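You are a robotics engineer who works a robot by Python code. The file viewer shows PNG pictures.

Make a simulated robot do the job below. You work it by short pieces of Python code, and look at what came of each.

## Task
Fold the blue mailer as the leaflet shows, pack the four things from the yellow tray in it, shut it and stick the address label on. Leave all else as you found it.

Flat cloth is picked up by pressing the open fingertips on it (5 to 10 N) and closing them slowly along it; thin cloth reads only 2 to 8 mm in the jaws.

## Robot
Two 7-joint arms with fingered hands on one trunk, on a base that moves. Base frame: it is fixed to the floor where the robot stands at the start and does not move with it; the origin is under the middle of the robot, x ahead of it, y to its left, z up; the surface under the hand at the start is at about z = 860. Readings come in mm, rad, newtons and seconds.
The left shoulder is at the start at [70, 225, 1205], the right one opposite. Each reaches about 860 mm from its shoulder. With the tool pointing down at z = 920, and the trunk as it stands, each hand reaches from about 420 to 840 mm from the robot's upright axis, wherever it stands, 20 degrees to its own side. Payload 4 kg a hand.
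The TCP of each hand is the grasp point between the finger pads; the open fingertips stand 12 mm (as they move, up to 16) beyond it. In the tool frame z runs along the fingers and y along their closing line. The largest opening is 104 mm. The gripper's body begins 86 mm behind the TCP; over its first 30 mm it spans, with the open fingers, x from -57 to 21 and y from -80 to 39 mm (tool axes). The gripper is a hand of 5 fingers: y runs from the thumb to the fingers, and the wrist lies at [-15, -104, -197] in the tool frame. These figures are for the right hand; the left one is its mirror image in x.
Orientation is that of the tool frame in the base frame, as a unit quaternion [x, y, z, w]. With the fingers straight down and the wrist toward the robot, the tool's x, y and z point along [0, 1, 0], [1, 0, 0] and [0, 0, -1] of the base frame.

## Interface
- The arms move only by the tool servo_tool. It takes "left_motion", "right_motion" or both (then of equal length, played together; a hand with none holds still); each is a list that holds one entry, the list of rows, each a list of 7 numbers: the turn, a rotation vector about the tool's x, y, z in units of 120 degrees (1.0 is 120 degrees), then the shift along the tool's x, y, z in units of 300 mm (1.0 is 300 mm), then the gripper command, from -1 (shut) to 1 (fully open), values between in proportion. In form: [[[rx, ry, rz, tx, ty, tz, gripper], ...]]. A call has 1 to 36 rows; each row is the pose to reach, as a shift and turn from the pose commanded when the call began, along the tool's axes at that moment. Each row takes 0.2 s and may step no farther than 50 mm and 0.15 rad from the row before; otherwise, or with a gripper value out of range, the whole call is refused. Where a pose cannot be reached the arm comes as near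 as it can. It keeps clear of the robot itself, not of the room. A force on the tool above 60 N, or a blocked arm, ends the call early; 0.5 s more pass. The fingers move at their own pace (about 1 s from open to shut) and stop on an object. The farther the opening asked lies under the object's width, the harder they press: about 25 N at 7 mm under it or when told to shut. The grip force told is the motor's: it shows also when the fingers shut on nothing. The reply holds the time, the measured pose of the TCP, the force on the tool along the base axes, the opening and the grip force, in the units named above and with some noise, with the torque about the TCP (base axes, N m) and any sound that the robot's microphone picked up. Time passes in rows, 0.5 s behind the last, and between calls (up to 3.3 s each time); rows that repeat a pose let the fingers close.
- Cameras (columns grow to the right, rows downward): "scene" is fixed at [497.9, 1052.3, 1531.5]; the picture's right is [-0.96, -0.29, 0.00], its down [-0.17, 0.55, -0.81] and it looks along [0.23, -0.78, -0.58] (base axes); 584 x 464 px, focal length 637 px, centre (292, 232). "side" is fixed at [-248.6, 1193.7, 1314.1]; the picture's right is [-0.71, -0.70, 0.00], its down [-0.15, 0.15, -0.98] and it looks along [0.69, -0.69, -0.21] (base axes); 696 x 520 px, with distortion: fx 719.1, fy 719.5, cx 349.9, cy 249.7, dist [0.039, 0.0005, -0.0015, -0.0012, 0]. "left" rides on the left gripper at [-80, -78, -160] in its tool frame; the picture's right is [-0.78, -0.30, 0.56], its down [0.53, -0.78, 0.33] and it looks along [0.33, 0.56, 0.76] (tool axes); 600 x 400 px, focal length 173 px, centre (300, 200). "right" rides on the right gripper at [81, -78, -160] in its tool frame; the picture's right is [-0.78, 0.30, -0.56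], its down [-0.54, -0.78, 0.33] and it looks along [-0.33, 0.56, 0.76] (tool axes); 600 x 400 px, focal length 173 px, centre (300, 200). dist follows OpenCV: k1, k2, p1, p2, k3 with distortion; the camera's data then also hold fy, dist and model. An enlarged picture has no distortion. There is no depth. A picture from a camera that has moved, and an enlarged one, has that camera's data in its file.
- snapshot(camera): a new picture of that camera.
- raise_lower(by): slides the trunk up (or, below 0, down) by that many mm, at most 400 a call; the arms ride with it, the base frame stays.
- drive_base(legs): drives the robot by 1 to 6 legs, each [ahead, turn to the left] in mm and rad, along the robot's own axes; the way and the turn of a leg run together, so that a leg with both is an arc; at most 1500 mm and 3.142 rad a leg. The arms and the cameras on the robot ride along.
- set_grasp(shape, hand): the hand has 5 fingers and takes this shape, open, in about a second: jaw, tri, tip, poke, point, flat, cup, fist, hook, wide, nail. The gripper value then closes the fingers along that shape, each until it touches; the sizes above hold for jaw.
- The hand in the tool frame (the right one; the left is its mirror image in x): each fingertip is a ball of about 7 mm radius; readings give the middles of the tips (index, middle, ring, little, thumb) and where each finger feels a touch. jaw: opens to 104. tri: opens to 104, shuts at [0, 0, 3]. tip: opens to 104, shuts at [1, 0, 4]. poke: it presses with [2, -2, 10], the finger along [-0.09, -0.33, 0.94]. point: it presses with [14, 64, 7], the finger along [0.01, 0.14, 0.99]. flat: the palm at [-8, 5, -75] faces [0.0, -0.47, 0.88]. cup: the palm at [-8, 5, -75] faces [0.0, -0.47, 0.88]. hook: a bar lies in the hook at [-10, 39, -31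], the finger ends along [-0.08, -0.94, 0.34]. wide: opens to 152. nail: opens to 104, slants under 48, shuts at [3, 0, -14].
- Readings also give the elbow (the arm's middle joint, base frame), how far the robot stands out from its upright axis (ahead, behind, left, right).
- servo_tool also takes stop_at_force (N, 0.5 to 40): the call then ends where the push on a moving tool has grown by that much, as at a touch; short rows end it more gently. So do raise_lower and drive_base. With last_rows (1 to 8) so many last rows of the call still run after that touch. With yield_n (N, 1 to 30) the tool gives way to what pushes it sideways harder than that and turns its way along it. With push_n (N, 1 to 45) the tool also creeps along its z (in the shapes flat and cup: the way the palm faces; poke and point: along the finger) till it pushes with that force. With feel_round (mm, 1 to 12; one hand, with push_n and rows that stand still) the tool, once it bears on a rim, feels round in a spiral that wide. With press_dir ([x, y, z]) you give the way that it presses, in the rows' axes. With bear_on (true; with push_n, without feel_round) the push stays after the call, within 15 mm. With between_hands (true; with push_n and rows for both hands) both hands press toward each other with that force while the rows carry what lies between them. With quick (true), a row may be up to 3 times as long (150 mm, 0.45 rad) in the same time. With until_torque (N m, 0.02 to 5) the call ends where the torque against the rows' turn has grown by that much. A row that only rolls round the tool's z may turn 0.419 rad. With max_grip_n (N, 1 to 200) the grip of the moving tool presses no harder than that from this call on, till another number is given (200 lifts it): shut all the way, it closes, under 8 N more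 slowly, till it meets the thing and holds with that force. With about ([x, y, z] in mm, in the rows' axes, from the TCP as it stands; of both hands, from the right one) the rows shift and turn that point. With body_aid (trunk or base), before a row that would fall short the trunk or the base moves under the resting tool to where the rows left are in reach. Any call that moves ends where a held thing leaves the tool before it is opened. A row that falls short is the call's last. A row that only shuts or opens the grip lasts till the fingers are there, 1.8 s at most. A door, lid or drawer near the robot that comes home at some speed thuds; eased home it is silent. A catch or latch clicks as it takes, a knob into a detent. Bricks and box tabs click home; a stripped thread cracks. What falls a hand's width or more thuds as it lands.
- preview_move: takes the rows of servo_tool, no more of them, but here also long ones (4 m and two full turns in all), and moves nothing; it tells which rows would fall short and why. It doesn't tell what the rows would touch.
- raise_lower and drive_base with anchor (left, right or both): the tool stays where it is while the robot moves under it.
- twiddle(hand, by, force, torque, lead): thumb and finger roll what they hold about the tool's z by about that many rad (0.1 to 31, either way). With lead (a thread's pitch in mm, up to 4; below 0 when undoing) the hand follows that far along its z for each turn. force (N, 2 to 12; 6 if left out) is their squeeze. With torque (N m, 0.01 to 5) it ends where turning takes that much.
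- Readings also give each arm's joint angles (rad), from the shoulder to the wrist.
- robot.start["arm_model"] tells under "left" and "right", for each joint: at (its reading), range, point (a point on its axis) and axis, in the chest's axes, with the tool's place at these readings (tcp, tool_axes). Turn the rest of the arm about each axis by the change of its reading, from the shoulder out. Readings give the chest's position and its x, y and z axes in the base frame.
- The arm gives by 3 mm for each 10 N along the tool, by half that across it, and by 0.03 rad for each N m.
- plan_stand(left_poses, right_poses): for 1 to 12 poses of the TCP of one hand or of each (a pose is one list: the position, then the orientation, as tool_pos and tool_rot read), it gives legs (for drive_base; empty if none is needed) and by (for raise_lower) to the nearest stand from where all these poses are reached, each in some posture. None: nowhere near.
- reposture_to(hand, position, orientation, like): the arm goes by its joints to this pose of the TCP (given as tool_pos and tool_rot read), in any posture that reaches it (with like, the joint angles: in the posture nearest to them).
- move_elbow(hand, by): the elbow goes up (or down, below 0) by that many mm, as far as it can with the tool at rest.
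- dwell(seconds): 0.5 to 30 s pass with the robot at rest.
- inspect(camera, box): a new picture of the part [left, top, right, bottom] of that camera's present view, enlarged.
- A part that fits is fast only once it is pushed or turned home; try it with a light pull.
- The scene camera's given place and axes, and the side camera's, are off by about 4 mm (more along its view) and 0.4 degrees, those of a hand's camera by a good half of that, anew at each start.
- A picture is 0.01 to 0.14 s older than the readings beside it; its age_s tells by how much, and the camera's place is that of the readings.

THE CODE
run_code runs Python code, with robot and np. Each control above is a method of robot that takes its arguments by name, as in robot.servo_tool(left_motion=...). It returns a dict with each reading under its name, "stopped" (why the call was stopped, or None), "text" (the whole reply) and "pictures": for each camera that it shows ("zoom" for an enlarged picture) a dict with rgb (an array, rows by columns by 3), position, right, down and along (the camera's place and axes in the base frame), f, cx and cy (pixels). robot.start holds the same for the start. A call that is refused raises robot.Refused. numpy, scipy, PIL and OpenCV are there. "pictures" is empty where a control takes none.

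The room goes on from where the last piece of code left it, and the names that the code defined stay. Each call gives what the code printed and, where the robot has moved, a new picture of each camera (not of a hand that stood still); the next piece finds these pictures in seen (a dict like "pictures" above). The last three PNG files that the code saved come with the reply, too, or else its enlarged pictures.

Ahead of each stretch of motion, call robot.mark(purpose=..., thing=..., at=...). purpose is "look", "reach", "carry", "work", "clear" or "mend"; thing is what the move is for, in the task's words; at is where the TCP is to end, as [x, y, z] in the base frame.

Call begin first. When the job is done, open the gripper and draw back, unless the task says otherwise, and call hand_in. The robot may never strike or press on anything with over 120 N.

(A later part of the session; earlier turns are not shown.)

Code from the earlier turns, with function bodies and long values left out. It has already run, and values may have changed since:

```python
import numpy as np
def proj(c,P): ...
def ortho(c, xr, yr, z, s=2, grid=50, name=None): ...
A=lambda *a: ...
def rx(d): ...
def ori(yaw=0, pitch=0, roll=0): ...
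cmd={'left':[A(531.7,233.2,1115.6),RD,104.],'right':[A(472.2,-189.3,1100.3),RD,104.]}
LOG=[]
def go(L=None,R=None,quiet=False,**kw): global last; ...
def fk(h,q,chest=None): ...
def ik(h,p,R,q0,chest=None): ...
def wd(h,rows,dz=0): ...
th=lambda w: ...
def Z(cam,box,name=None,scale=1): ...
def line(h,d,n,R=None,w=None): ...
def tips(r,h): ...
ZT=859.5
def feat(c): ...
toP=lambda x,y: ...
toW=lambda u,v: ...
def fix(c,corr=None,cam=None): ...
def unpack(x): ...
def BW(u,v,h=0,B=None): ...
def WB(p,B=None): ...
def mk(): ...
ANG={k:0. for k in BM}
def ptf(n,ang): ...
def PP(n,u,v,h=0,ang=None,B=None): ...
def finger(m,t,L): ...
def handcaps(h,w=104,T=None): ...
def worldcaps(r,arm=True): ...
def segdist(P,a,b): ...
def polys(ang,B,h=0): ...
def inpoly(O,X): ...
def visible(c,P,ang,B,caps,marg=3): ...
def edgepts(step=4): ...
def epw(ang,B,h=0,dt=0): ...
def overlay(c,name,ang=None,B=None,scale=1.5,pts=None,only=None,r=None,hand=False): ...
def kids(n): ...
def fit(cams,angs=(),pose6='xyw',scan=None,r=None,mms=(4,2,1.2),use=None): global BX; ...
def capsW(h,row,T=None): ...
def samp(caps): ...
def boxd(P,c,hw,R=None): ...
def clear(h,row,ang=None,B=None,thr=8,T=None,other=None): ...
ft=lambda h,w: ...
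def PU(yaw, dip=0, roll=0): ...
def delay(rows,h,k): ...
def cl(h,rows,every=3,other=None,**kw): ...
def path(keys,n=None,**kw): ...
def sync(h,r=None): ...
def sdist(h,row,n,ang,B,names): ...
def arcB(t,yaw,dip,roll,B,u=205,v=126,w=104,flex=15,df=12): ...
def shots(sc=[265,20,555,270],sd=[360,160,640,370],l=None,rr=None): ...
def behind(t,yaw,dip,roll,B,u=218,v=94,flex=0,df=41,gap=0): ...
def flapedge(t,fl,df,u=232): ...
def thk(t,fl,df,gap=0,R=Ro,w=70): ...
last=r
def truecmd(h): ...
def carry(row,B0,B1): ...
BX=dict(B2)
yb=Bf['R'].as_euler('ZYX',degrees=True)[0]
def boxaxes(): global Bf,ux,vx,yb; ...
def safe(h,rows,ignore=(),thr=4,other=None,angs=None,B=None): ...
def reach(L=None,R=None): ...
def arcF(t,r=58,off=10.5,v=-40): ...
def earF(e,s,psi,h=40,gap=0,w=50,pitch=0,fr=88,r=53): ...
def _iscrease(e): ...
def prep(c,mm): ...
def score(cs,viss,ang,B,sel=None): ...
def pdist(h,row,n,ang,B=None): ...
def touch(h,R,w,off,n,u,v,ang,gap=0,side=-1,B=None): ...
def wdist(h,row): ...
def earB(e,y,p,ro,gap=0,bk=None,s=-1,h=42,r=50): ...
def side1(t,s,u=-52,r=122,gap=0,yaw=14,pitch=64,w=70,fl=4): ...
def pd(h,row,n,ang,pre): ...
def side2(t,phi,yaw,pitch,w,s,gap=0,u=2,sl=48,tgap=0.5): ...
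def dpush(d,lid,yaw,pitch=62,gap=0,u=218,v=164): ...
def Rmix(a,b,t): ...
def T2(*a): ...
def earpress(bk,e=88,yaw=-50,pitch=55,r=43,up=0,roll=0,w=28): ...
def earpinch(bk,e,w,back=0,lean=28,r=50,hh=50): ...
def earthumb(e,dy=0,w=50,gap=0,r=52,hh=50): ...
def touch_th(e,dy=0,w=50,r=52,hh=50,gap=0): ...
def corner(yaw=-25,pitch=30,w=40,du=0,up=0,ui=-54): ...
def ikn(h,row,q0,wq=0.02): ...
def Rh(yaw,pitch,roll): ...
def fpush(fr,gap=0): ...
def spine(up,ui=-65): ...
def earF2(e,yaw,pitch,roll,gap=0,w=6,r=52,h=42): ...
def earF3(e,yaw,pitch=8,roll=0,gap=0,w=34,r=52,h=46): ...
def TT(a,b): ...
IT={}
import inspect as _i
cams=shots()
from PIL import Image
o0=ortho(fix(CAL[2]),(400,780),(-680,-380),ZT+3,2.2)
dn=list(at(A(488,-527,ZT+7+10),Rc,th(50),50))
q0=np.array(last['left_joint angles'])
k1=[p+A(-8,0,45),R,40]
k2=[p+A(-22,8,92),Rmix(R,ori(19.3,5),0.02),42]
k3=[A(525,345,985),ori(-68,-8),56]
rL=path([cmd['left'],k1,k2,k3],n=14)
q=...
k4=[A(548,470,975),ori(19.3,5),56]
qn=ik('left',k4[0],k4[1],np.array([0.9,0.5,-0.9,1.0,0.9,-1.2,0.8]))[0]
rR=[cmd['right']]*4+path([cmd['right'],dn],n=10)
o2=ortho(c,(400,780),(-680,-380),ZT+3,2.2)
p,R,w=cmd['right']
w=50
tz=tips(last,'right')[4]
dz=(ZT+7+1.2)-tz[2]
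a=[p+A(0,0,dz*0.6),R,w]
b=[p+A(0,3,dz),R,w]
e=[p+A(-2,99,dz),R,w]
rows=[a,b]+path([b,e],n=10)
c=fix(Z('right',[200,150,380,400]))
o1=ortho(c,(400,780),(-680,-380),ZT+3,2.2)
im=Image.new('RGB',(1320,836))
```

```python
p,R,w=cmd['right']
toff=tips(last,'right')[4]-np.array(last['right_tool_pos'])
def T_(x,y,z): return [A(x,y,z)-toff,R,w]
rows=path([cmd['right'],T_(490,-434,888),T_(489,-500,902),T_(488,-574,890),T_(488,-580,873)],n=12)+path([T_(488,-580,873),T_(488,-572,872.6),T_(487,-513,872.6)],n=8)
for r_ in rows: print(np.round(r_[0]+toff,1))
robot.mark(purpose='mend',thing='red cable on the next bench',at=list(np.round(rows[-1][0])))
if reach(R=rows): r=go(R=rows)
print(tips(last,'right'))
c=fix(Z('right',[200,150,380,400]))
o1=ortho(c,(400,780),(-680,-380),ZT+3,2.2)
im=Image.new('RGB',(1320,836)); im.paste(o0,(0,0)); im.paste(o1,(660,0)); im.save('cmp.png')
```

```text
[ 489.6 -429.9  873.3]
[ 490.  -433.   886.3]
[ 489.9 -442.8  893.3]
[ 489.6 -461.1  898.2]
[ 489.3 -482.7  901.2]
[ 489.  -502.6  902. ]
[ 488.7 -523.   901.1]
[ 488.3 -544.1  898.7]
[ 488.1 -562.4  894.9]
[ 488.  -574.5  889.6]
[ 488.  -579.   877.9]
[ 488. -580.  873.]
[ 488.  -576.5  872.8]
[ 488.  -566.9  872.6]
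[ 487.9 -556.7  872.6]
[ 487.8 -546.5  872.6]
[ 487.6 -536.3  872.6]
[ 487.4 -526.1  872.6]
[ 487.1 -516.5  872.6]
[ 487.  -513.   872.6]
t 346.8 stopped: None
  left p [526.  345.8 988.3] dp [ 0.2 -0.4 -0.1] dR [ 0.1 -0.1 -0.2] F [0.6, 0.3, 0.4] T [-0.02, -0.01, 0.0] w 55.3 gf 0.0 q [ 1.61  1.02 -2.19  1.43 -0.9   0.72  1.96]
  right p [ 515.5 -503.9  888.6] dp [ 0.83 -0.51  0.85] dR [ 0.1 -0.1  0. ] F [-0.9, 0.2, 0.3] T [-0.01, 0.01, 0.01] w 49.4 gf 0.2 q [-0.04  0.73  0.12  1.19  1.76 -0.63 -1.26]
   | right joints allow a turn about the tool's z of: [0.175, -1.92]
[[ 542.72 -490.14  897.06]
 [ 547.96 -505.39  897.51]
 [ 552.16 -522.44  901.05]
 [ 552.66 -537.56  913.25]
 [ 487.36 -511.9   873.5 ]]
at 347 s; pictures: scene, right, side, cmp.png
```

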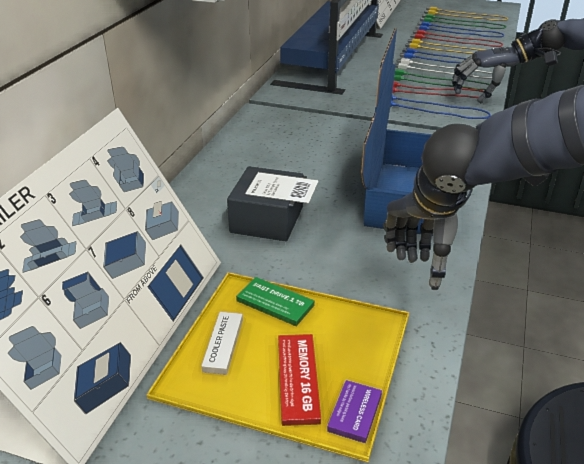

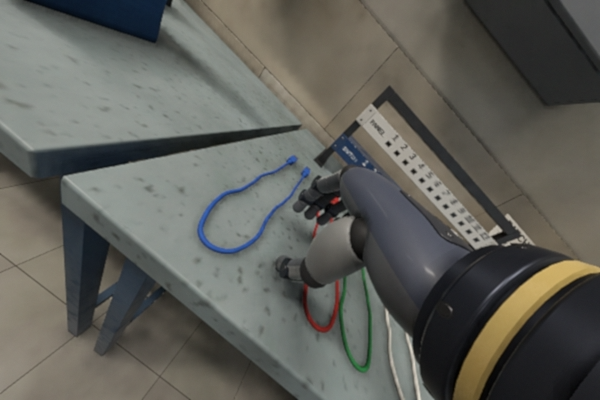

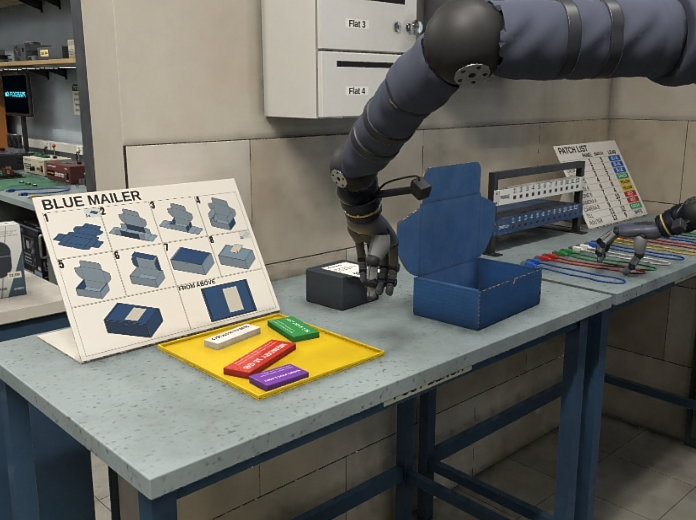

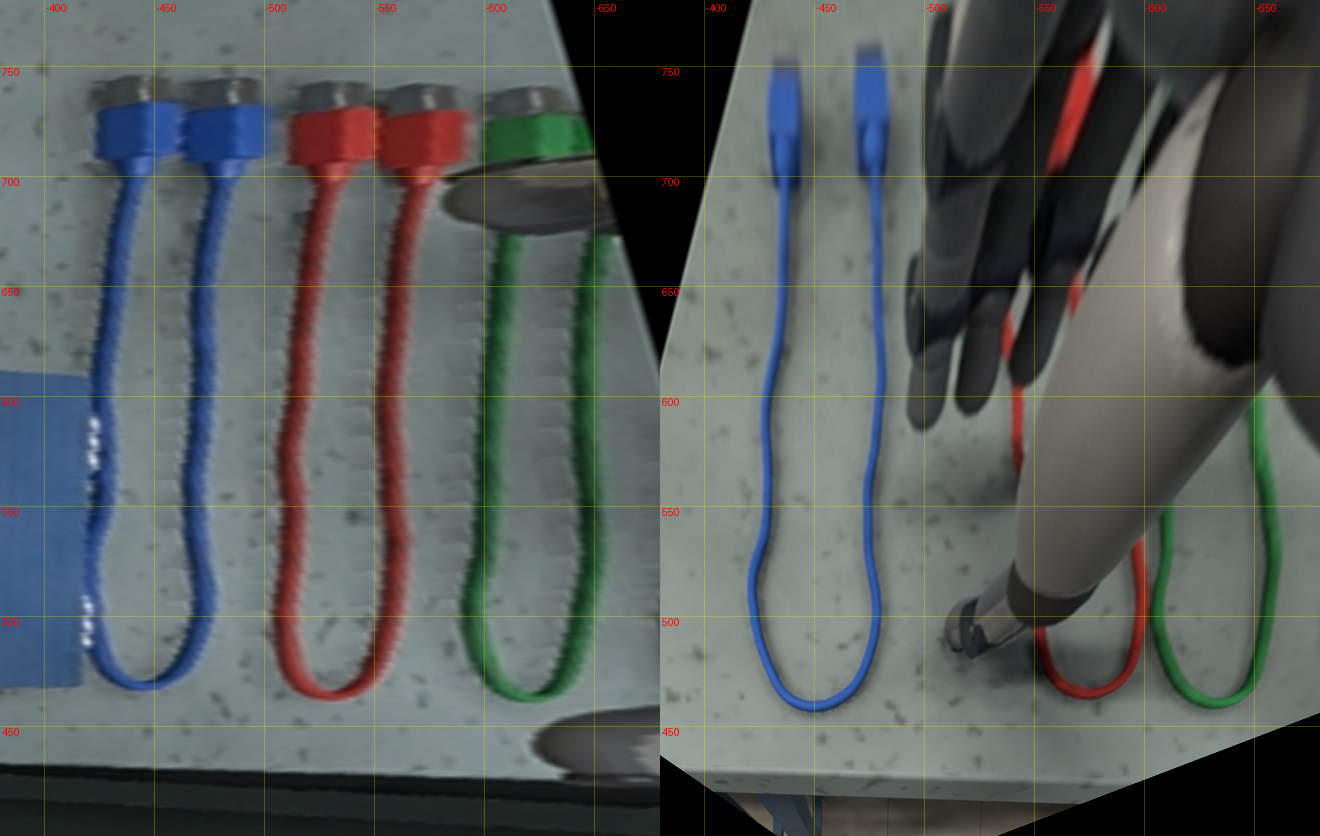

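```python
rows=path([cmd['right'],T_(487,-520,884),T_(487,-570,884),T_(487,-578,867.2)],n=8)+path([T_(487,-578,867.2),T_(487,-570,867),T_(486,-514,867)],n=8)
robot.mark(purpose='mend',thing='red cable on the next bench',at=list(np.round(rows[-1][0])))
r=go(R=rows)
print(tips(last,'right'))
c=fix(Z('right',[200,150,380,400]))
o1=ortho(c,(400,780),(-680,-380),ZT+3,2.2)
im=Image.new('RGB',(1320,836)); im.paste(o0,(0,0)); im.paste(o1,(660,0)); im.save('cmp.png')
```

```text
t 350.5 stopped: None
  left p [525.6 346.  988.4] dp [-0.2 -0.2  0. ] dR [ 0.  -0.1 -0.1] F [-0.6, 0.8, 0.7] T [-0.03, -0.04, 0.0] w 55.3 gf 0.1 q [ 1.61  1.01 -2.19  1.43 -0.9   0.72  1.96]
  right p [ 514.1 -506.4  884.6] dp [ 0.43 -2.01  2.45] dR [ 0.1 -0.1  0.2] F [0.7, -1.4, 5.6] T [-0.03, 0.17, 0.04] w 49.3 gf 0.0 q [-0.04  0.73  0.12  1.17  1.77 -0.63 -1.29]
   | right_touch: [-, -, -, -, [2.8, -36.0, 11.8]]
   | right joints allow a turn about the tool's z of: [0.175, -1.571]
[[ 541.28 -492.56  893.06]
 [ 546.56 -507.8   893.52]
 [ 550.81 -524.83  897.07]
 [ 551.35 -539.94  909.27]
 [ 486.84 -514.03  870.1 ]]
at 350 s; pictures: scene, right, side, cmp.png
```

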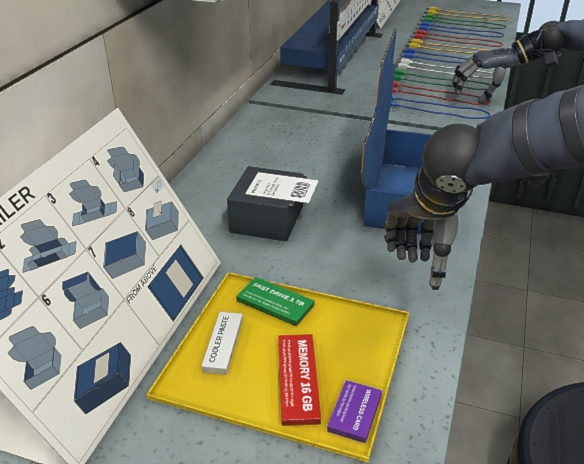

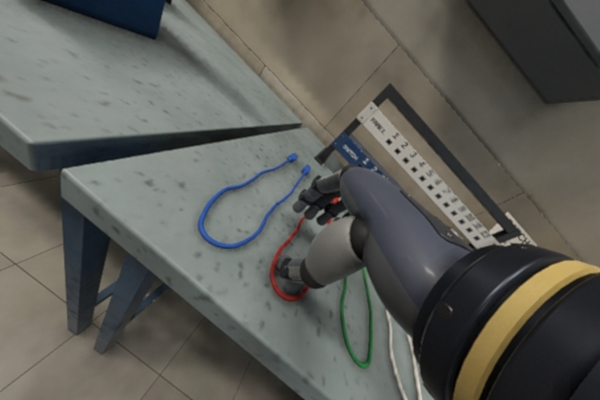

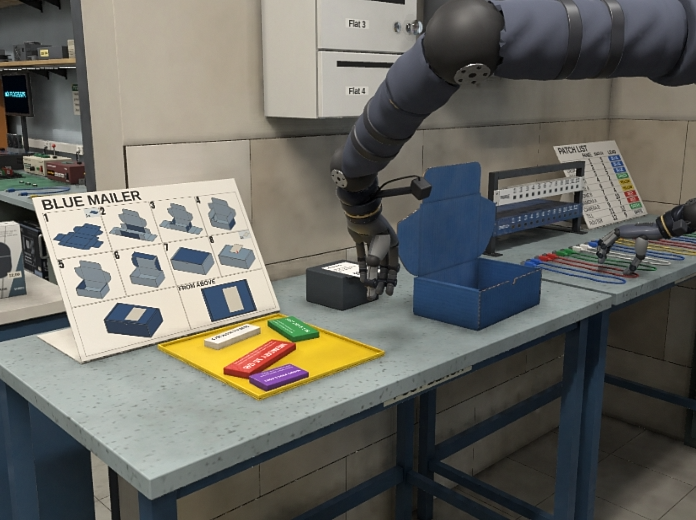

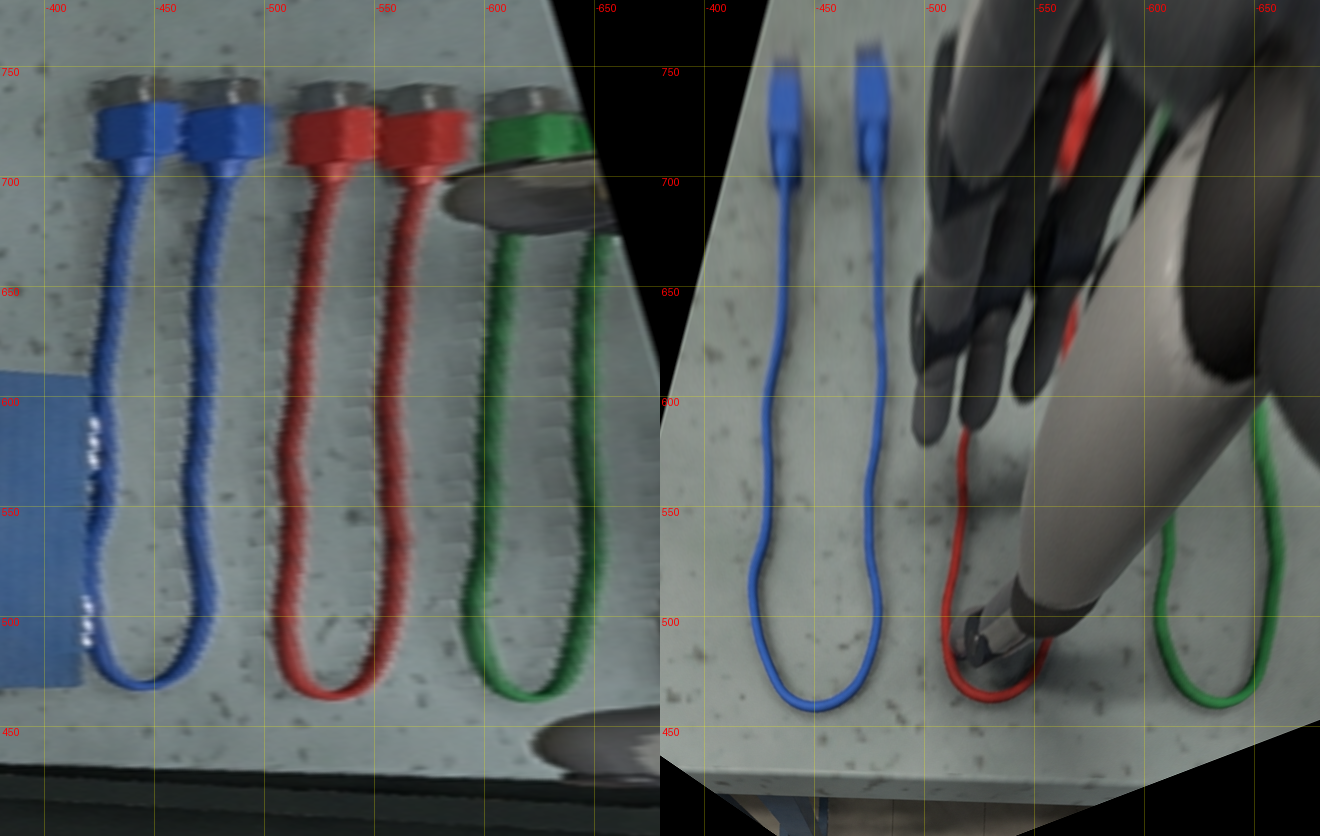

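```python
p,R,w=cmd['right']
e=[A(462,-265,985),ori(62,6),46]
rows=path([cmd['right'],[p+A(0,-3,14),R,50],[p+A(-3,10,55),Rmix(R,e[1],0.1),50],[A(480,-380,975),Rmix(R,e[1],0.55),48],e],n=13)
print(safe('right',rows,(),10))
robot.mark(purpose='clear',thing='red cable on the next bench',at=[462,-265,985])
if reach(R=rows): r=go(R=rows)
q=np.array(last['left_joint angles'])
for t in np.linspace(0,1,6):
    a,B,pts=fk('left',q*(1-t)+qn*t)
    print(round(t,1),np.round(a),np.round(B.apply([0,0,1]),2),clear('left',[a,B,50],None,None,80))
```

```text
! right 0 {'table': ('th3', 6.0)}
False
t 353.6 stopped: None
  left p [526.1 345.9 988.3] dp [ 0.3 -0.3 -0.1] dR [ 0.2 -0.1 -0. ] F [0.2, 0.9, 0.6] T [-0.04, 0.01, 0.01] w 55.3 gf 0.1 q [ 1.61  1.02 -2.19  1.43 -0.9   0.72  1.96]
  right p [ 460.8 -265.6  986.9] dp [-1.2 -0.6  1.9] dR [ 0.3  0.  -0. ] F [-0.5, 0.0, 0.3] T [0.01, -0.04, -0.03] w 46.8 gf 0.1 q [ 0.17  0.94 -0.34  1.81  1.46 -1.05 -0.82]
   | right joints allow a turn about the tool's z of: [2.618, -2.793]
0.0 [526. 346. 987.] [-0.05  0.13 -0.99] {}
0.2 [ 580.  282. 1007.] [ 0.19 -0.15 -0.97] {}
0.4 [ 626.  289. 1030.] [ 0.39 -0.22 -0.89] {}
0.6 [ 643.  347. 1031.] [ 0.46 -0.13 -0.88] {}
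0.8 [ 616.  418. 1006.] [ 0.35 -0.   -0.94] {}
1.0 [549. 470. 974.] [ 0.08  0.03 -1.  ] {}
at 354 s; pictures: scene, right, side
```

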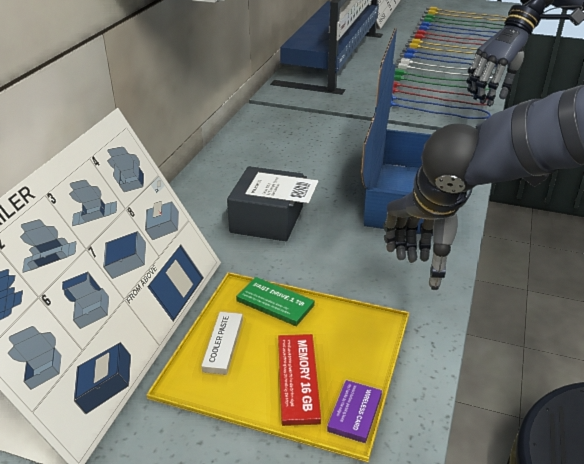

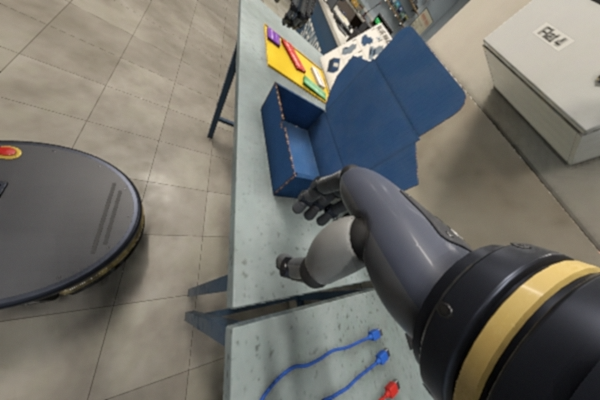

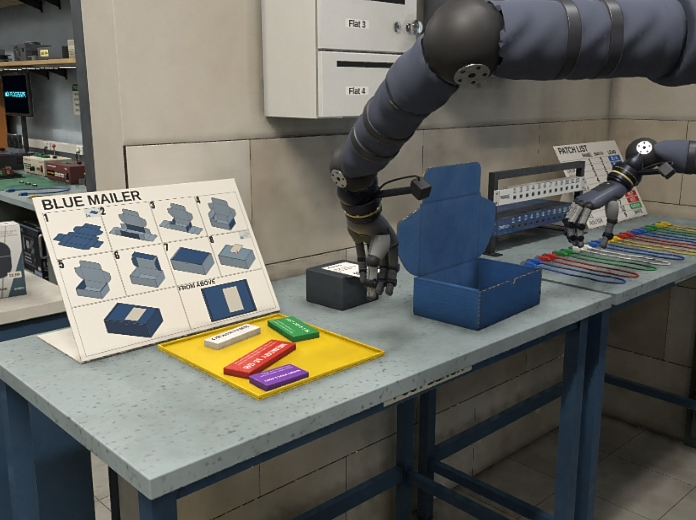

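```python
pr,Rr_,wr=cmd['right']
print([clear('right',[pr+A(d,0,0),Rr_,wr],None,None,60) for d in (0,55,110,120)])
robot.mark(purpose='reach',thing='red memory box',at=[658,470,975])
r=robot.reposture_to(hand='left',position=list(k4[0]),orientation=list(k4[1].as_quat()),like=list(qn))
print(r['text']); last=r; LOG.append(r) if isinstance(LOG,list) else None
```

```text
[{}, {}, {'dustR': ('ring1', 37.7)}, {'dustR': ('ring1', 31.6)}]
time_s: 356.3
left_tool_pos: [548.0, 470.9, 975.5]
left_tool_rot: [0.579, 0.814, 0.034, 0.025]
left_force: [-0.3, 0.0, -0.6]
left_torque: [-0.01, 0.03, -0.01]
left_gripper_width: 55.1
left_grasp_force: 0.0
left_shape: jaw
left_fingertips: [[-5.7, 35.7, 3.8], [11.0, 35.0, 3.8], [26.9, 35.6, 0.0], [42.4, 37.0, -12.7], [-0.1, -36.0, 3.0]]
left_joint angles: [0.476, 1.201, -0.826, 1.635, 0.578, -0.787, 1.019]
left_elbow: [142.8, 527.3, 1256.2]
right_tool_pos: [460.9, -265.6, 987.2]
right_tool_rot: [0.242, 0.969, 0.053, 0.013]
right_force: [-0.5, -0.1, 0.4]
right_torque: [0.01, -0.01, -0.01]
right_gripper_width: 46.8
right_grasp_force: 0.0
right_shape: jaw
right_fingertips: [[5.5, 30.2, 3.9], [-11.1, 30.4, 3.5], [-27.0, 30.5, 0.2], [-43.0, 32.4, -11.9], [0.5, -30.8, 2.8]]
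right_joint angles: [0.166, 0.937, -0.337, 1.81, 1.464, -1.045, -0.824]
right_elbow: [123.5, -487.7, 1172.0]
trunk travel left (down, up): [-862.0, 78.0]
robot x, y, heading: [4.0, 2.0, -0.001]
stands out: [608.0, 270.0, 598.0, 566.0]
chest position: [1.1, 0.2, 1367.5]
chest axes: [[1.0, 0.0, -0.0001], [0.0, 1.0, -0.0001], [0.0001, 0.0001, 1.0]]
at 356 s; pictures: scene, left, side
```

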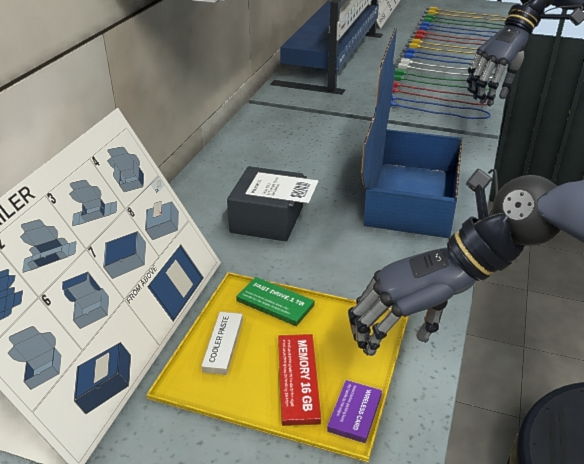

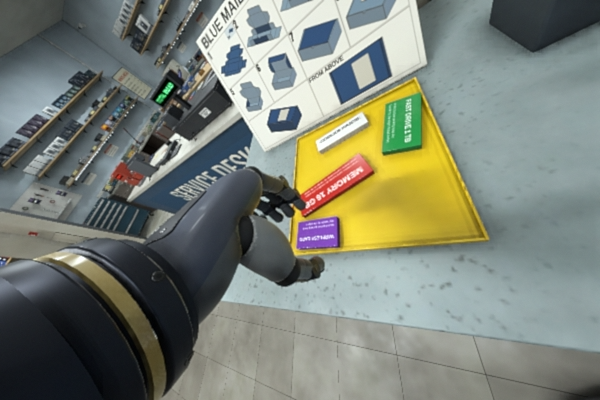

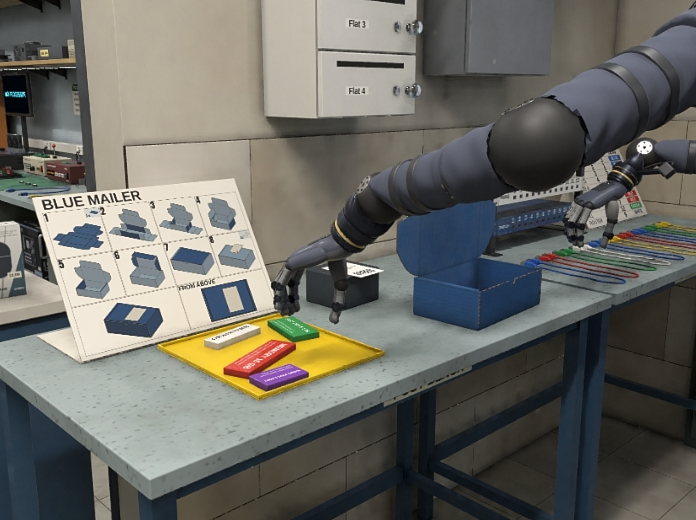

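```python
sync('left'); cmd['left'][2]=56
cL0=fix(Z('left',[280,60,500,270]))
r=robot.drive_base(legs=[[110,0]])
last=r; print(r['text'])
sync('left'); sync('right'); cmd['left'][2]=56; cmd['right'][2]=46
print(cmd)
```

```text
time_s: 358.1
left_tool_pos: [660.8, 469.6, 976.1]
left_tool_rot: [0.58, 0.813, 0.035, 0.025]
left_force: [-0.1, -0.3, 0.2]
left_torque: [0.0, -0.01, -0.01]
left_gripper_width: 55.1
left_grasp_force: 0.0
left_shape: jaw
left_fingertips: [[-5.7, 35.7, 3.8], [11.0, 35.0, 3.8], [26.9, 35.6, 0.0], [42.4, 37.0, -12.7], [-0.1, -36.0, 3.0]]
left_joint angles: [0.478, 1.199, -0.827, 1.634, 0.576, -0.787, 1.018]
left_elbow: [253.0, 529.4, 1254.7]
right_tool_pos: [571.7, -266.3, 987.0]
right_tool_rot: [0.243, 0.968, 0.052, 0.014]
right_force: [0.5, -0.2, -0.5]
right_torque: [-0.04, -0.02, 0.0]
right_gripper_width: 46.8
right_grasp_force: 0.0
right_shape: jaw
right_fingertips: [[5.5, 30.2, 3.9], [-11.1, 30.4, 3.5], [-27.0, 30.5, 0.2], [-43.0, 32.4, -11.9], [0.5, -30.8, 2.8]]
right_joint angles: [0.166, 0.937, -0.337, 1.81, 1.464, -1.045, -0.824]
right_elbow: [234.7, -487.7, 1172.3]
trunk travel left (down, up): [-862.0, 78.0]
robot x, y, heading: [109.4, -1.7, -0.001]
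stands out: [607.0, 270.0, 598.0, 566.0]
chest position: [111.7, 0.5, 1366.9]
chest axes: [[1.0, -0.0002, 0.0006], [0.0002, 1.0, 0.0], [-0.0006, 0.0, 1.0]]
{'left': [array([660.8, 469.6, 976.1]), Rotation.from_matrix(array([[-0.33,  0.94,  0.08],
                            [ 0.95,  0.32,  0.03],
                            [-0.  ,  0.09, -1.  ]])), 56], 'right': [array([ 571.7, -266.3,  987. ]), Rotation.from_matrix(array([[-0.88,  0.47,  0.05],
                            [ 0.47,  0.88,  0.09],
                            [-0.  ,  0.11, -0.99]])), 46]}
at 358 s; pictures: scene, right, left, side, 592_zoom.png
```

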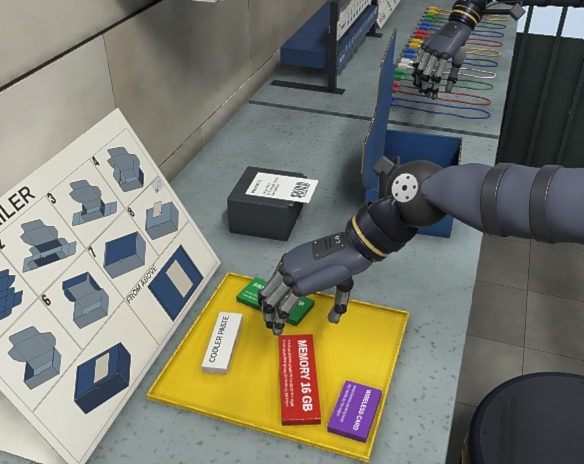

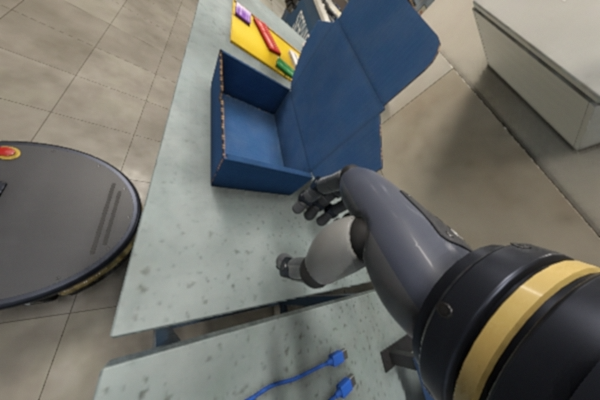

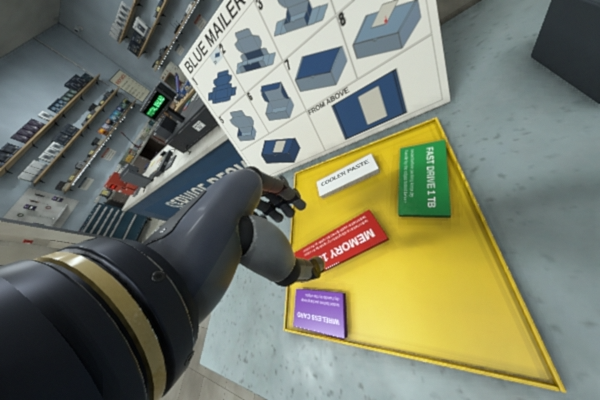

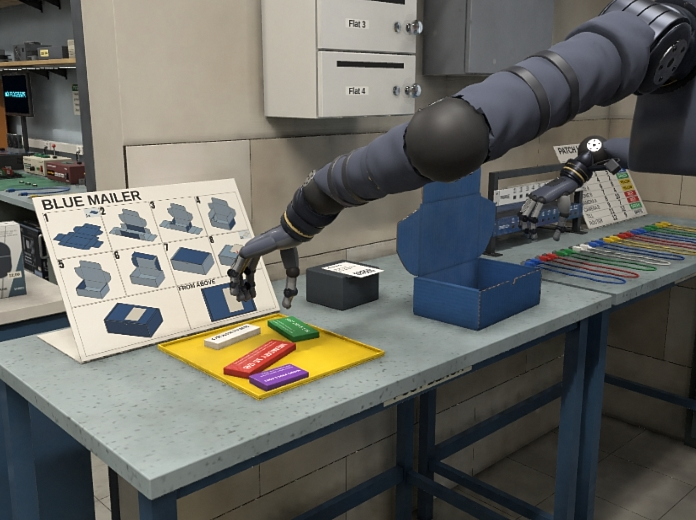

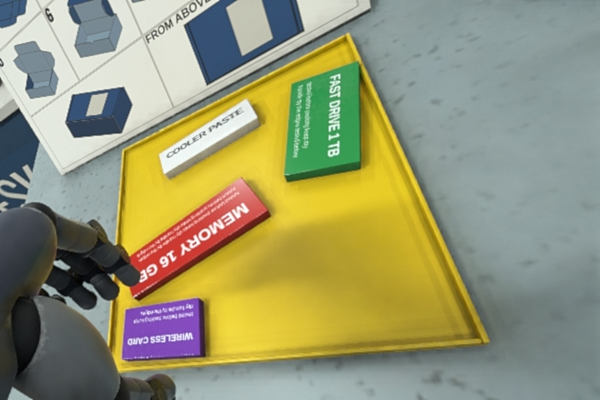

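```python
from PIL import ImageDraw
cL=fix(Z('left',[270,100,570,400]))
def rect(it,z=None):
    c=it['c'].copy(); a=np.radians(it['yaw']); ex=A(np.cos(a),np.sin(a),0); ey=A(-np.sin(a),np.cos(a),0)
    if z is not None: c[2]=z
    return [c+sx*ex*it['lx']/2+sy*ey*it['ly']/2 for sx,sy in [(-1,-1),(1,-1),(1,1),(-1,1)]]
def drawrects(c,name,its,s=2):
    im=Image.fromarray(c['rgb']).resize((c['rgb'].shape[1]*s,c['rgb'].shape[0]*s),Image.BICUBIC); d=ImageDraw.Draw(im)
    for it in its:
        uv=[tuple((np.array(proj(c,P))[:2]+0.5)*s) for P in rect(it)]
        d.line(uv+[uv[0]],fill=(0,255,255),width=1)
    im.save(name)
drawrects(cL,'it.png',[IT[k] for k in IT])
cS=fix(Z('scene',[140,260,420,464])); drawrects(cS,'it2.png',[IT[k] for k in IT])
cams=[fix(Z('scene',[330,40,490,250])),fix(Z('side',[380,150,580,350])),fix(Z('right',[180,0,460,220]))]
print(fit(cams,angs=('lid','tuck','dustL','dustR','front','back')))
print(BX['p'],BX['R'].as_euler('xyz',degrees=True),{k:round(float(v),1) for k,v in ANG.items()})
overlay(cams[2],'ov.png')
```

```text
Traceback (most recent call last):
  File "code162", line 13, in <module>
    drawrects(cL,'it.png',[IT[k] for k in IT])
    ~~~~~~~~~^^^^^^^^^^^^^^^^^^^^^^^^^^^^^^^^^
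  File "code162", line 11, in drawrects
    d.line(uv+[uv[0]],fill=(0,255,255),width=1)
    ~~~~~~^^^^^^^^^^^^^^^^^^^^^^^^^^^^^^^^^^^^^
ValueError: incorrect coordinate type
at 358 s; pictures: 595_zoom.png
```

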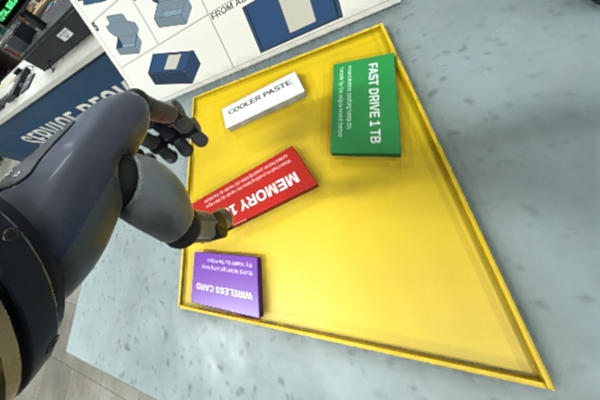

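```python
def P2(c,P): return np.array(proj(c,P),float).reshape(-1)[:2]
def drawrects(c,name,its,s=2):
    im=Image.fromarray(c['rgb']).resize((c['rgb'].shape[1]*s,c['rgb'].shape[0]*s),Image.BICUBIC); d=ImageDraw.Draw(im)
    for it in its:
        uv=[tuple(float(x) for x in (P2(c,P)+0.5)*s) for P in rect(it)]
        d.line(uv+[uv[0]],fill=(0,255,255),width=1)
    im.save(name)
drawrects(cL,'it.png',[IT[k] for k in IT])
cS=fix(Z('scene',[140,260,420,464])); drawrects(cS,'it2.png',[IT[k] for k in IT])
cams=[fix(Z('scene',[330,40,490,250])),fix(Z('side',[380,150,580,350])),fix(Z('right',[180,0,460,220]))]
print(fit(cams,angs=('lid','tuck','dustL','dustR','front','back')))
print(BX['p'],BX['R'].as_euler('xyz',degrees=True),{k:round(float(v),1) for k,v in ANG.items()})
overlay(cams[2],'ov.png')
```

```text
box [589.81 -32.89 862.5 ] [2.43 0.   0.  ] {'front': np.float64(90.8), 'back': np.float64(93.8), 'lid': np.float64(-4.7), 'tuck': np.float64(3.3), 'feL': np.float64(89.4), 'beL': np.float64(92.8), 'dustL': np.float64(-5.4), 'outL': 90, 'spL': 88, 'inL': 92, 'feR': 91, 'beR': 91, 'dustR': np.float64(2.9), 'outR': 90, 'spR': 86, 'inR': 94}
None
[589.81 -32.89 862.5 ] [0.   0.   2.43] {'base': 0.0, 'front': 90.8, 'back': 93.8, 'lid': -4.7, 'tuck': 3.3, 'feL': 89.4, 'beL': 92.8, 'dustL': -5.4, 'outL': 90.0, 'spL': 88.0, 'inL': 92.0, 'feR': 91.0, 'beR': 91.0, 'dustR': 2.9, 'outR': 90.0, 'spR': 86.0, 'inR': 94.0}
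at 358 s; pictures: it.png, it2.png, ov.png
```

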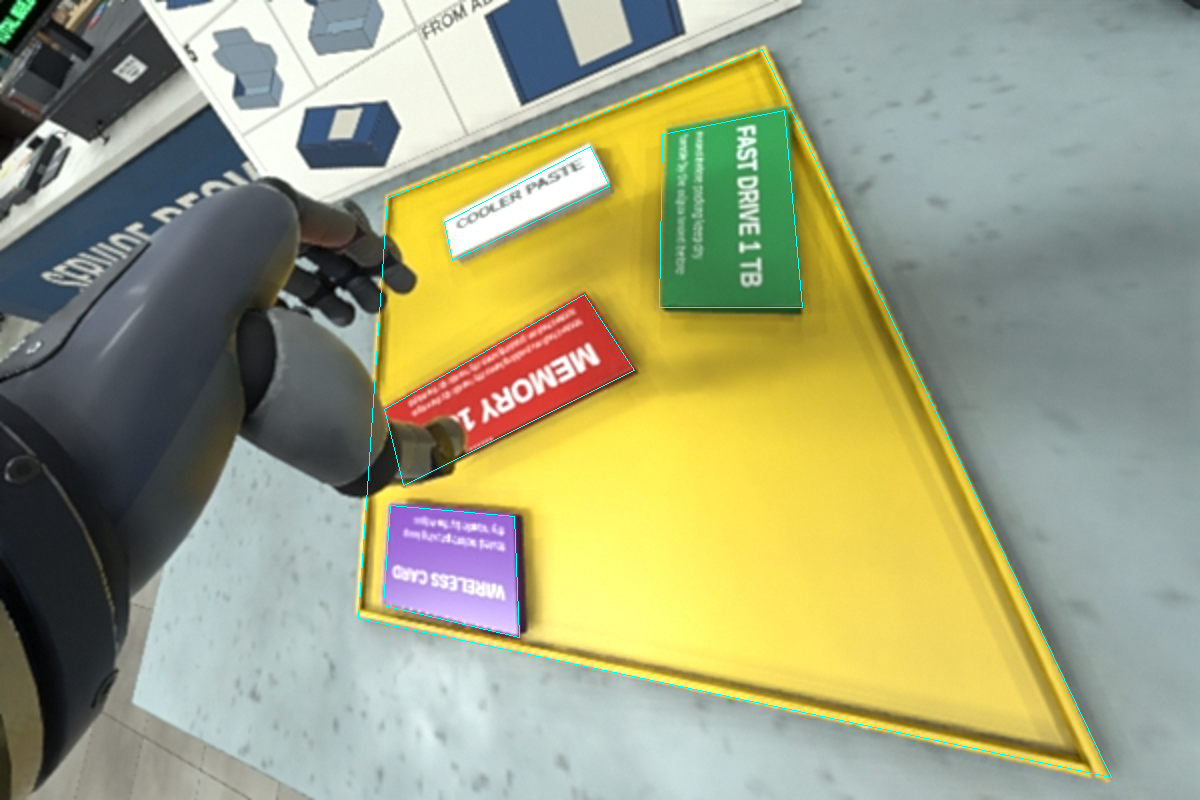

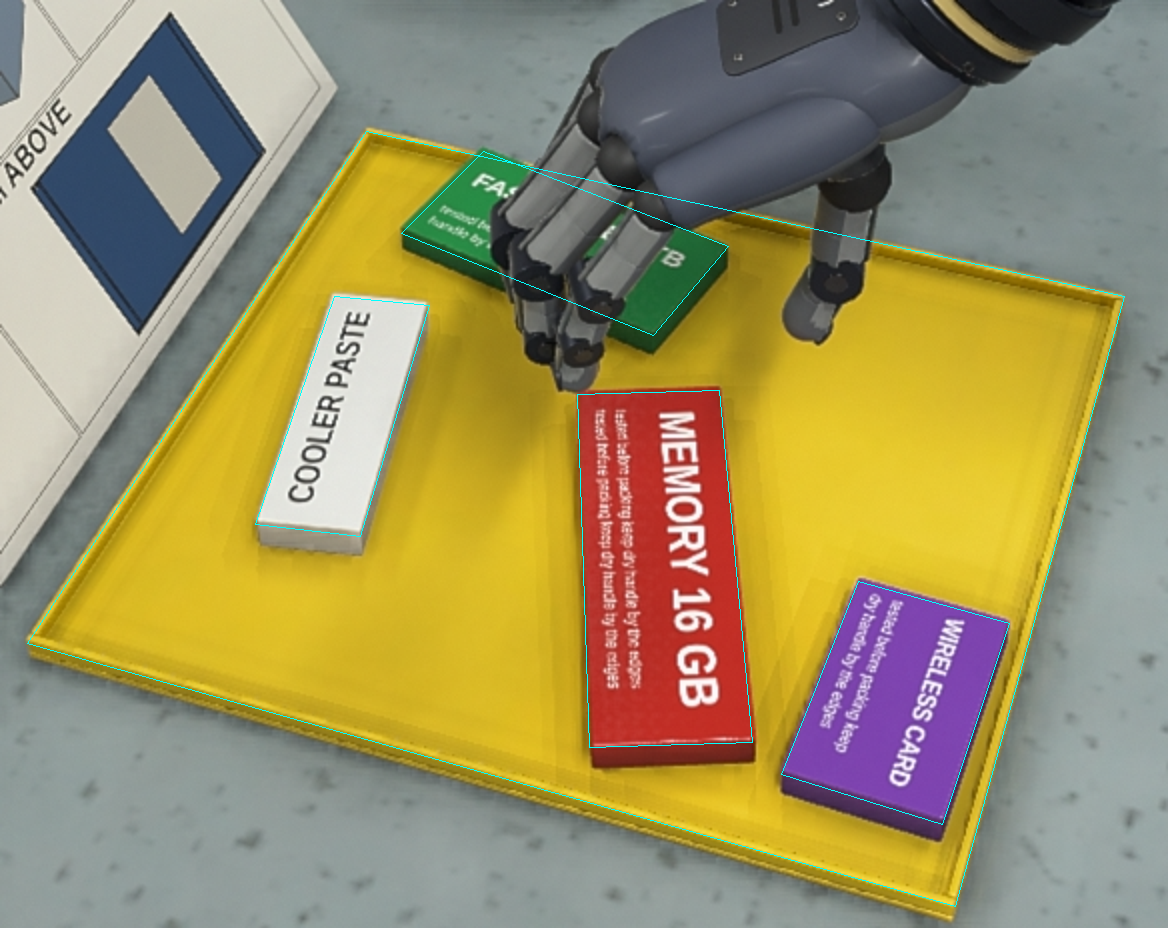

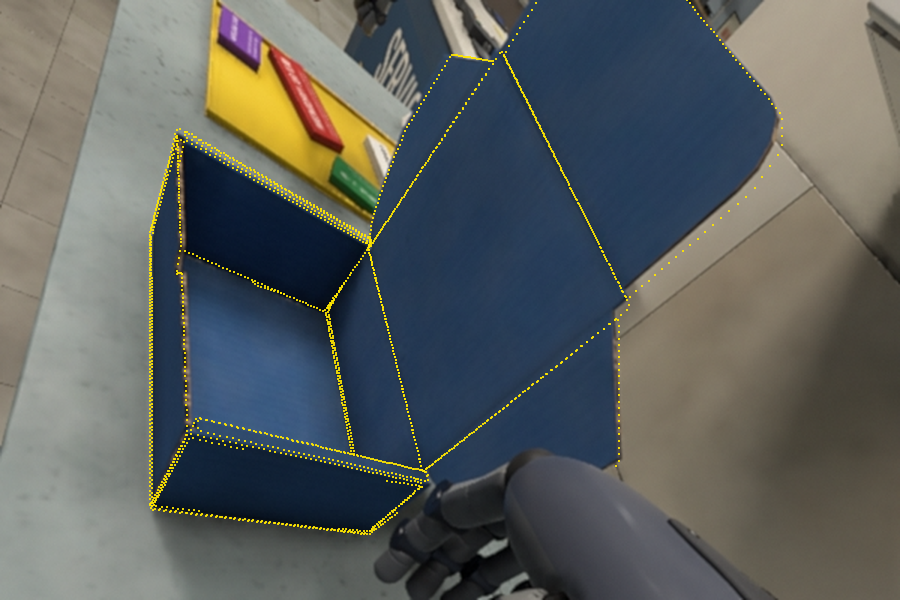

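```python
boxaxes()
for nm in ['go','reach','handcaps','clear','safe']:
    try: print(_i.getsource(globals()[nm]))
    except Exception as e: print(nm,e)
for w in (50,62):
  for u in (-15,-10,-5,0,5,10,15):
    for h in (13,50,90):
        row=[BW(A(u,0,h)) if callable(BW) else None,ori(yb,0),w]
        print(w,u,h,clear('left',row,None,None,14))
```

```text
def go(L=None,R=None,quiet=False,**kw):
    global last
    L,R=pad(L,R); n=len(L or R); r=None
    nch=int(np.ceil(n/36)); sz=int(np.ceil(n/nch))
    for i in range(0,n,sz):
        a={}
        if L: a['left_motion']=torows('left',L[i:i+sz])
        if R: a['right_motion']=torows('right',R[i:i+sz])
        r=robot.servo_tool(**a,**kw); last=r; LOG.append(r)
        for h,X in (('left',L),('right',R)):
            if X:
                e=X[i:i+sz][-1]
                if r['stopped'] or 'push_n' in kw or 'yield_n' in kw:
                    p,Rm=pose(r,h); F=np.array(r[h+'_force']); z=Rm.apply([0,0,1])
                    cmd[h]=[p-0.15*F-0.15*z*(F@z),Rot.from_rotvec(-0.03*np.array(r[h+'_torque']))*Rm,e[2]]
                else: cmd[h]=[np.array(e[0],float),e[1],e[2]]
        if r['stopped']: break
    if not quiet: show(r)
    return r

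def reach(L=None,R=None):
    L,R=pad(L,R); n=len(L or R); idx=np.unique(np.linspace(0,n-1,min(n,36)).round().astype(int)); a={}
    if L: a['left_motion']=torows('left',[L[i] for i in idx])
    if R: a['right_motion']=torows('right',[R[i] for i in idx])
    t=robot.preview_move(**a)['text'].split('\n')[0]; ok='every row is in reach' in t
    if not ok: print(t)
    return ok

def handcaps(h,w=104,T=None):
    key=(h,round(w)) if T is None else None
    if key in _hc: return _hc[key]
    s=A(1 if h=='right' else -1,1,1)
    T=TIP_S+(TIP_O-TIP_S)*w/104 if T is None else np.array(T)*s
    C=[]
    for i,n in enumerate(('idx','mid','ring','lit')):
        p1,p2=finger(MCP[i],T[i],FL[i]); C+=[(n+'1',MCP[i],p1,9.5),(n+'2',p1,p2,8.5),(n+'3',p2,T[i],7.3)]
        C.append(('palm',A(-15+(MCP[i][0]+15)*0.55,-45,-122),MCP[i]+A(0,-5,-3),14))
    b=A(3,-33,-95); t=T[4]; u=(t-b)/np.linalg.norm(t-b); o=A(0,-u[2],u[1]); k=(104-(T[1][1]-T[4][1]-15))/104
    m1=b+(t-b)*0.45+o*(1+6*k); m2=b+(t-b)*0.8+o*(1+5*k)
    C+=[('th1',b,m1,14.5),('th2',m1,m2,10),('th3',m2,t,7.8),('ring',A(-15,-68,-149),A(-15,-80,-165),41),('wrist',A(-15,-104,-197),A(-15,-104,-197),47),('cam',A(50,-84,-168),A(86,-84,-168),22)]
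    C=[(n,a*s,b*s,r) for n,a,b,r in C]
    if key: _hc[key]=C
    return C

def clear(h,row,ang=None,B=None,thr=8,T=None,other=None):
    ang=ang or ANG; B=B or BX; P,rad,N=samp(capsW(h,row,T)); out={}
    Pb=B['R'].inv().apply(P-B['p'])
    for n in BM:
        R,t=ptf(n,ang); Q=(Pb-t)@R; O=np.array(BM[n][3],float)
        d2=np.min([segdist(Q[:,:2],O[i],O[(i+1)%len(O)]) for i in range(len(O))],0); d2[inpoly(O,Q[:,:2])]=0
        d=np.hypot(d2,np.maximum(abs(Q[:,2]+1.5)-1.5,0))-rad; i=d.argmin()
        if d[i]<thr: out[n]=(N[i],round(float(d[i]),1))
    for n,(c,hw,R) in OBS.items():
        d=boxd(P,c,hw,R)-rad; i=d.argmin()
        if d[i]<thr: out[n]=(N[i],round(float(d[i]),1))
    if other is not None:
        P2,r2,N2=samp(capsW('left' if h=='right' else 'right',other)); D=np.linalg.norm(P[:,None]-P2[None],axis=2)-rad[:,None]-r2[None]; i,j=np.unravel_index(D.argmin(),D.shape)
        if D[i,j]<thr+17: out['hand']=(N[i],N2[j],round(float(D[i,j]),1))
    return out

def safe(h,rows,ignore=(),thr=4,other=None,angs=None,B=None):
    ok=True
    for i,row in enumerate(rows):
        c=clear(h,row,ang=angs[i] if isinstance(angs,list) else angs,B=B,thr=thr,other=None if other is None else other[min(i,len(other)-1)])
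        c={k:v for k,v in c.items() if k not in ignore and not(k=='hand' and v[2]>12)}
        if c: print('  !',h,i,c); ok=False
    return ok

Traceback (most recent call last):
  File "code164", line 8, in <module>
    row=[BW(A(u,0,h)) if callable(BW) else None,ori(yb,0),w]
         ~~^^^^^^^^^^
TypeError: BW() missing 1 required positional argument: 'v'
at 358 s; pictures: none, as the robot has not moved
```

```python
for w in (50,62):
  for u in (-15,-10,-5,0,5,10):
    print(w,u,[clear('left',[BW(u,0,h),ori(yb,0),w],None,None,14) for h in (16,50,90)])
```

```text
50 -15 [{'base': ('mid3', 4.7), 'front': ('th1', 9.4), 'table': ('mid3', 7.7)}, {}, {}]
50 -10 [{'base': ('mid3', 4.7), 'table': ('mid3', 7.7)}, {}, {}]
50 -5 [{'base': ('mid3', 4.7), 'table': ('mid3', 7.7)}, {'lid': ('mid1', 13.9)}, {}]
50 0 [{'base': ('mid3', 4.7), 'back': ('mid1', 10.5), 'table': ('mid3', 7.7)}, {'back': ('mid1', 10.5), 'lid': ('mid1', 8.9)}, {'lid': ('mid1', 9.5)}]
50 5 [{'base': ('mid3', 4.7), 'back': ('mid1', 5.5), 'lid': ('mid1', 12.6), 'table': ('mid3', 7.7)}, {'back': ('mid1', 6.0), 'lid': ('mid1', 3.9)}, {'lid': ('mid1', 4.5)}]
50 10 [{'base': ('mid3', 4.7), 'back': ('mid1', 0.5), 'lid': ('mid1', 8.1), 'table': ('mid3', 7.7)}, {'back': ('mid2', 1.9), 'lid': ('mid1', -1.1)}, {'lid': ('mid1', -0.5)}]
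62 -15 [{'base': ('mid3', 4.7), 'front': ('th1', 7.4), 'table': ('mid3', 7.7)}, {'front': ('th2', 10.1)}, {}]
62 -10 [{'base': ('mid3', 4.7), 'front': ('th1', 12.4), 'table': ('mid3', 7.7)}, {}, {}]
62 -5 [{'base': ('mid3', 4.7), 'back': ('mid1', 12.0), 'table': ('mid3', 7.7)}, {'back': ('mid1', 12.6), 'lid': ('mid1', 10.6)}, {'lid': ('mid1', 11.2)}]
62 0 [{'base': ('mid3', 4.7), 'back': ('mid1', 7.0), 'table': ('mid3', 7.7)}, {'back': ('mid1', 8.2), 'lid': ('mid1', 5.6)}, {'lid': ('mid1', 6.2)}]
62 5 [{'base': ('mid3', 4.7), 'back': ('mid1', 2.0), 'lid': ('mid1', 10.3), 'table': ('mid3', 7.7)}, {'back': ('mid2', 3.6), 'lid': ('mid1', 0.6)}, {'lid': ('mid1', 1.2)}]
62 10 [{'base': ('mid3', 4.7), 'back': ('mid1', -3.0), 'lid': ('mid1', 5.8), 'table': ('mid3', 7.7)}, {'back': ('mid2', -1.3), 'lid': ('mid1', -4.4)}, {'lid': ('mid1', -3.8)}]
at 358 s; pictures: none, as the robot has not moved
```

```python
it=IT['red']; Rg=ori(it['yaw'],0)
pg=it['c']-Rg.apply([3,0,0]); pg[2]=876.4
rows=path([cmd['left'],[pg+A(0,0,45),Rg,70],[pg+A(0,0,12),Rg,70],[pg,Rg,70]],n=8)
print([np.round(r_[0]) for r_ in rows])
robot.mark(purpose='reach',thing='red memory box',at=list(np.round(pg)))
if reach(L=rows): r=go(L=rows)
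print(tips(last,'left'))
c=Z('left',[220,130,400,330],'l1.png',1.5)
c=Z('side',[200,290,340,395],'s1.png',1.5)
```

```text
[array([662., 471., 971.]), array([664., 475., 957.]), array([666., 478., 942.]), array([667., 479., 927.]), array([667., 479., 912.]), array([667., 479., 896.]), array([667., 479., 882.]), array([667., 479., 876.])]
t 360.0 stopped: None
  left p [666.  480.1 874.1] dp [-1.27  0.72 -2.3 ] dR [ 0.  -0.2  0.2] F [0.5, -0.3, -0.6] T [0.01, -0.01, 0.01] w 69.7 gf 0.1 q [ 0.48  0.99 -0.88  1.29  0.61 -0.65  0.86]
  right p [ 572.1 -266.3  986.7] dp [ 0.4  0.  -0.3] dR [0. 0. 0.] F [0.0, -0.1, 0.3] T [-0.04, -0.04, -0.01] w 46.8 gf 0.2 q [ 0.17  0.94 -0.34  1.81  1.46 -1.04 -0.82]
   | left joints allow a turn about the tool's z of: [0.175, -1.92]
[[707.02 487.44 869.82]
 [702.23 504.52 870.21]
 [696.73 519.97 874.3 ]
 [690.63 532.88 886.49]
 [624.73 465.45 870.78]]
at 360 s; pictures: scene, left, side, l1.png, s1.png
```

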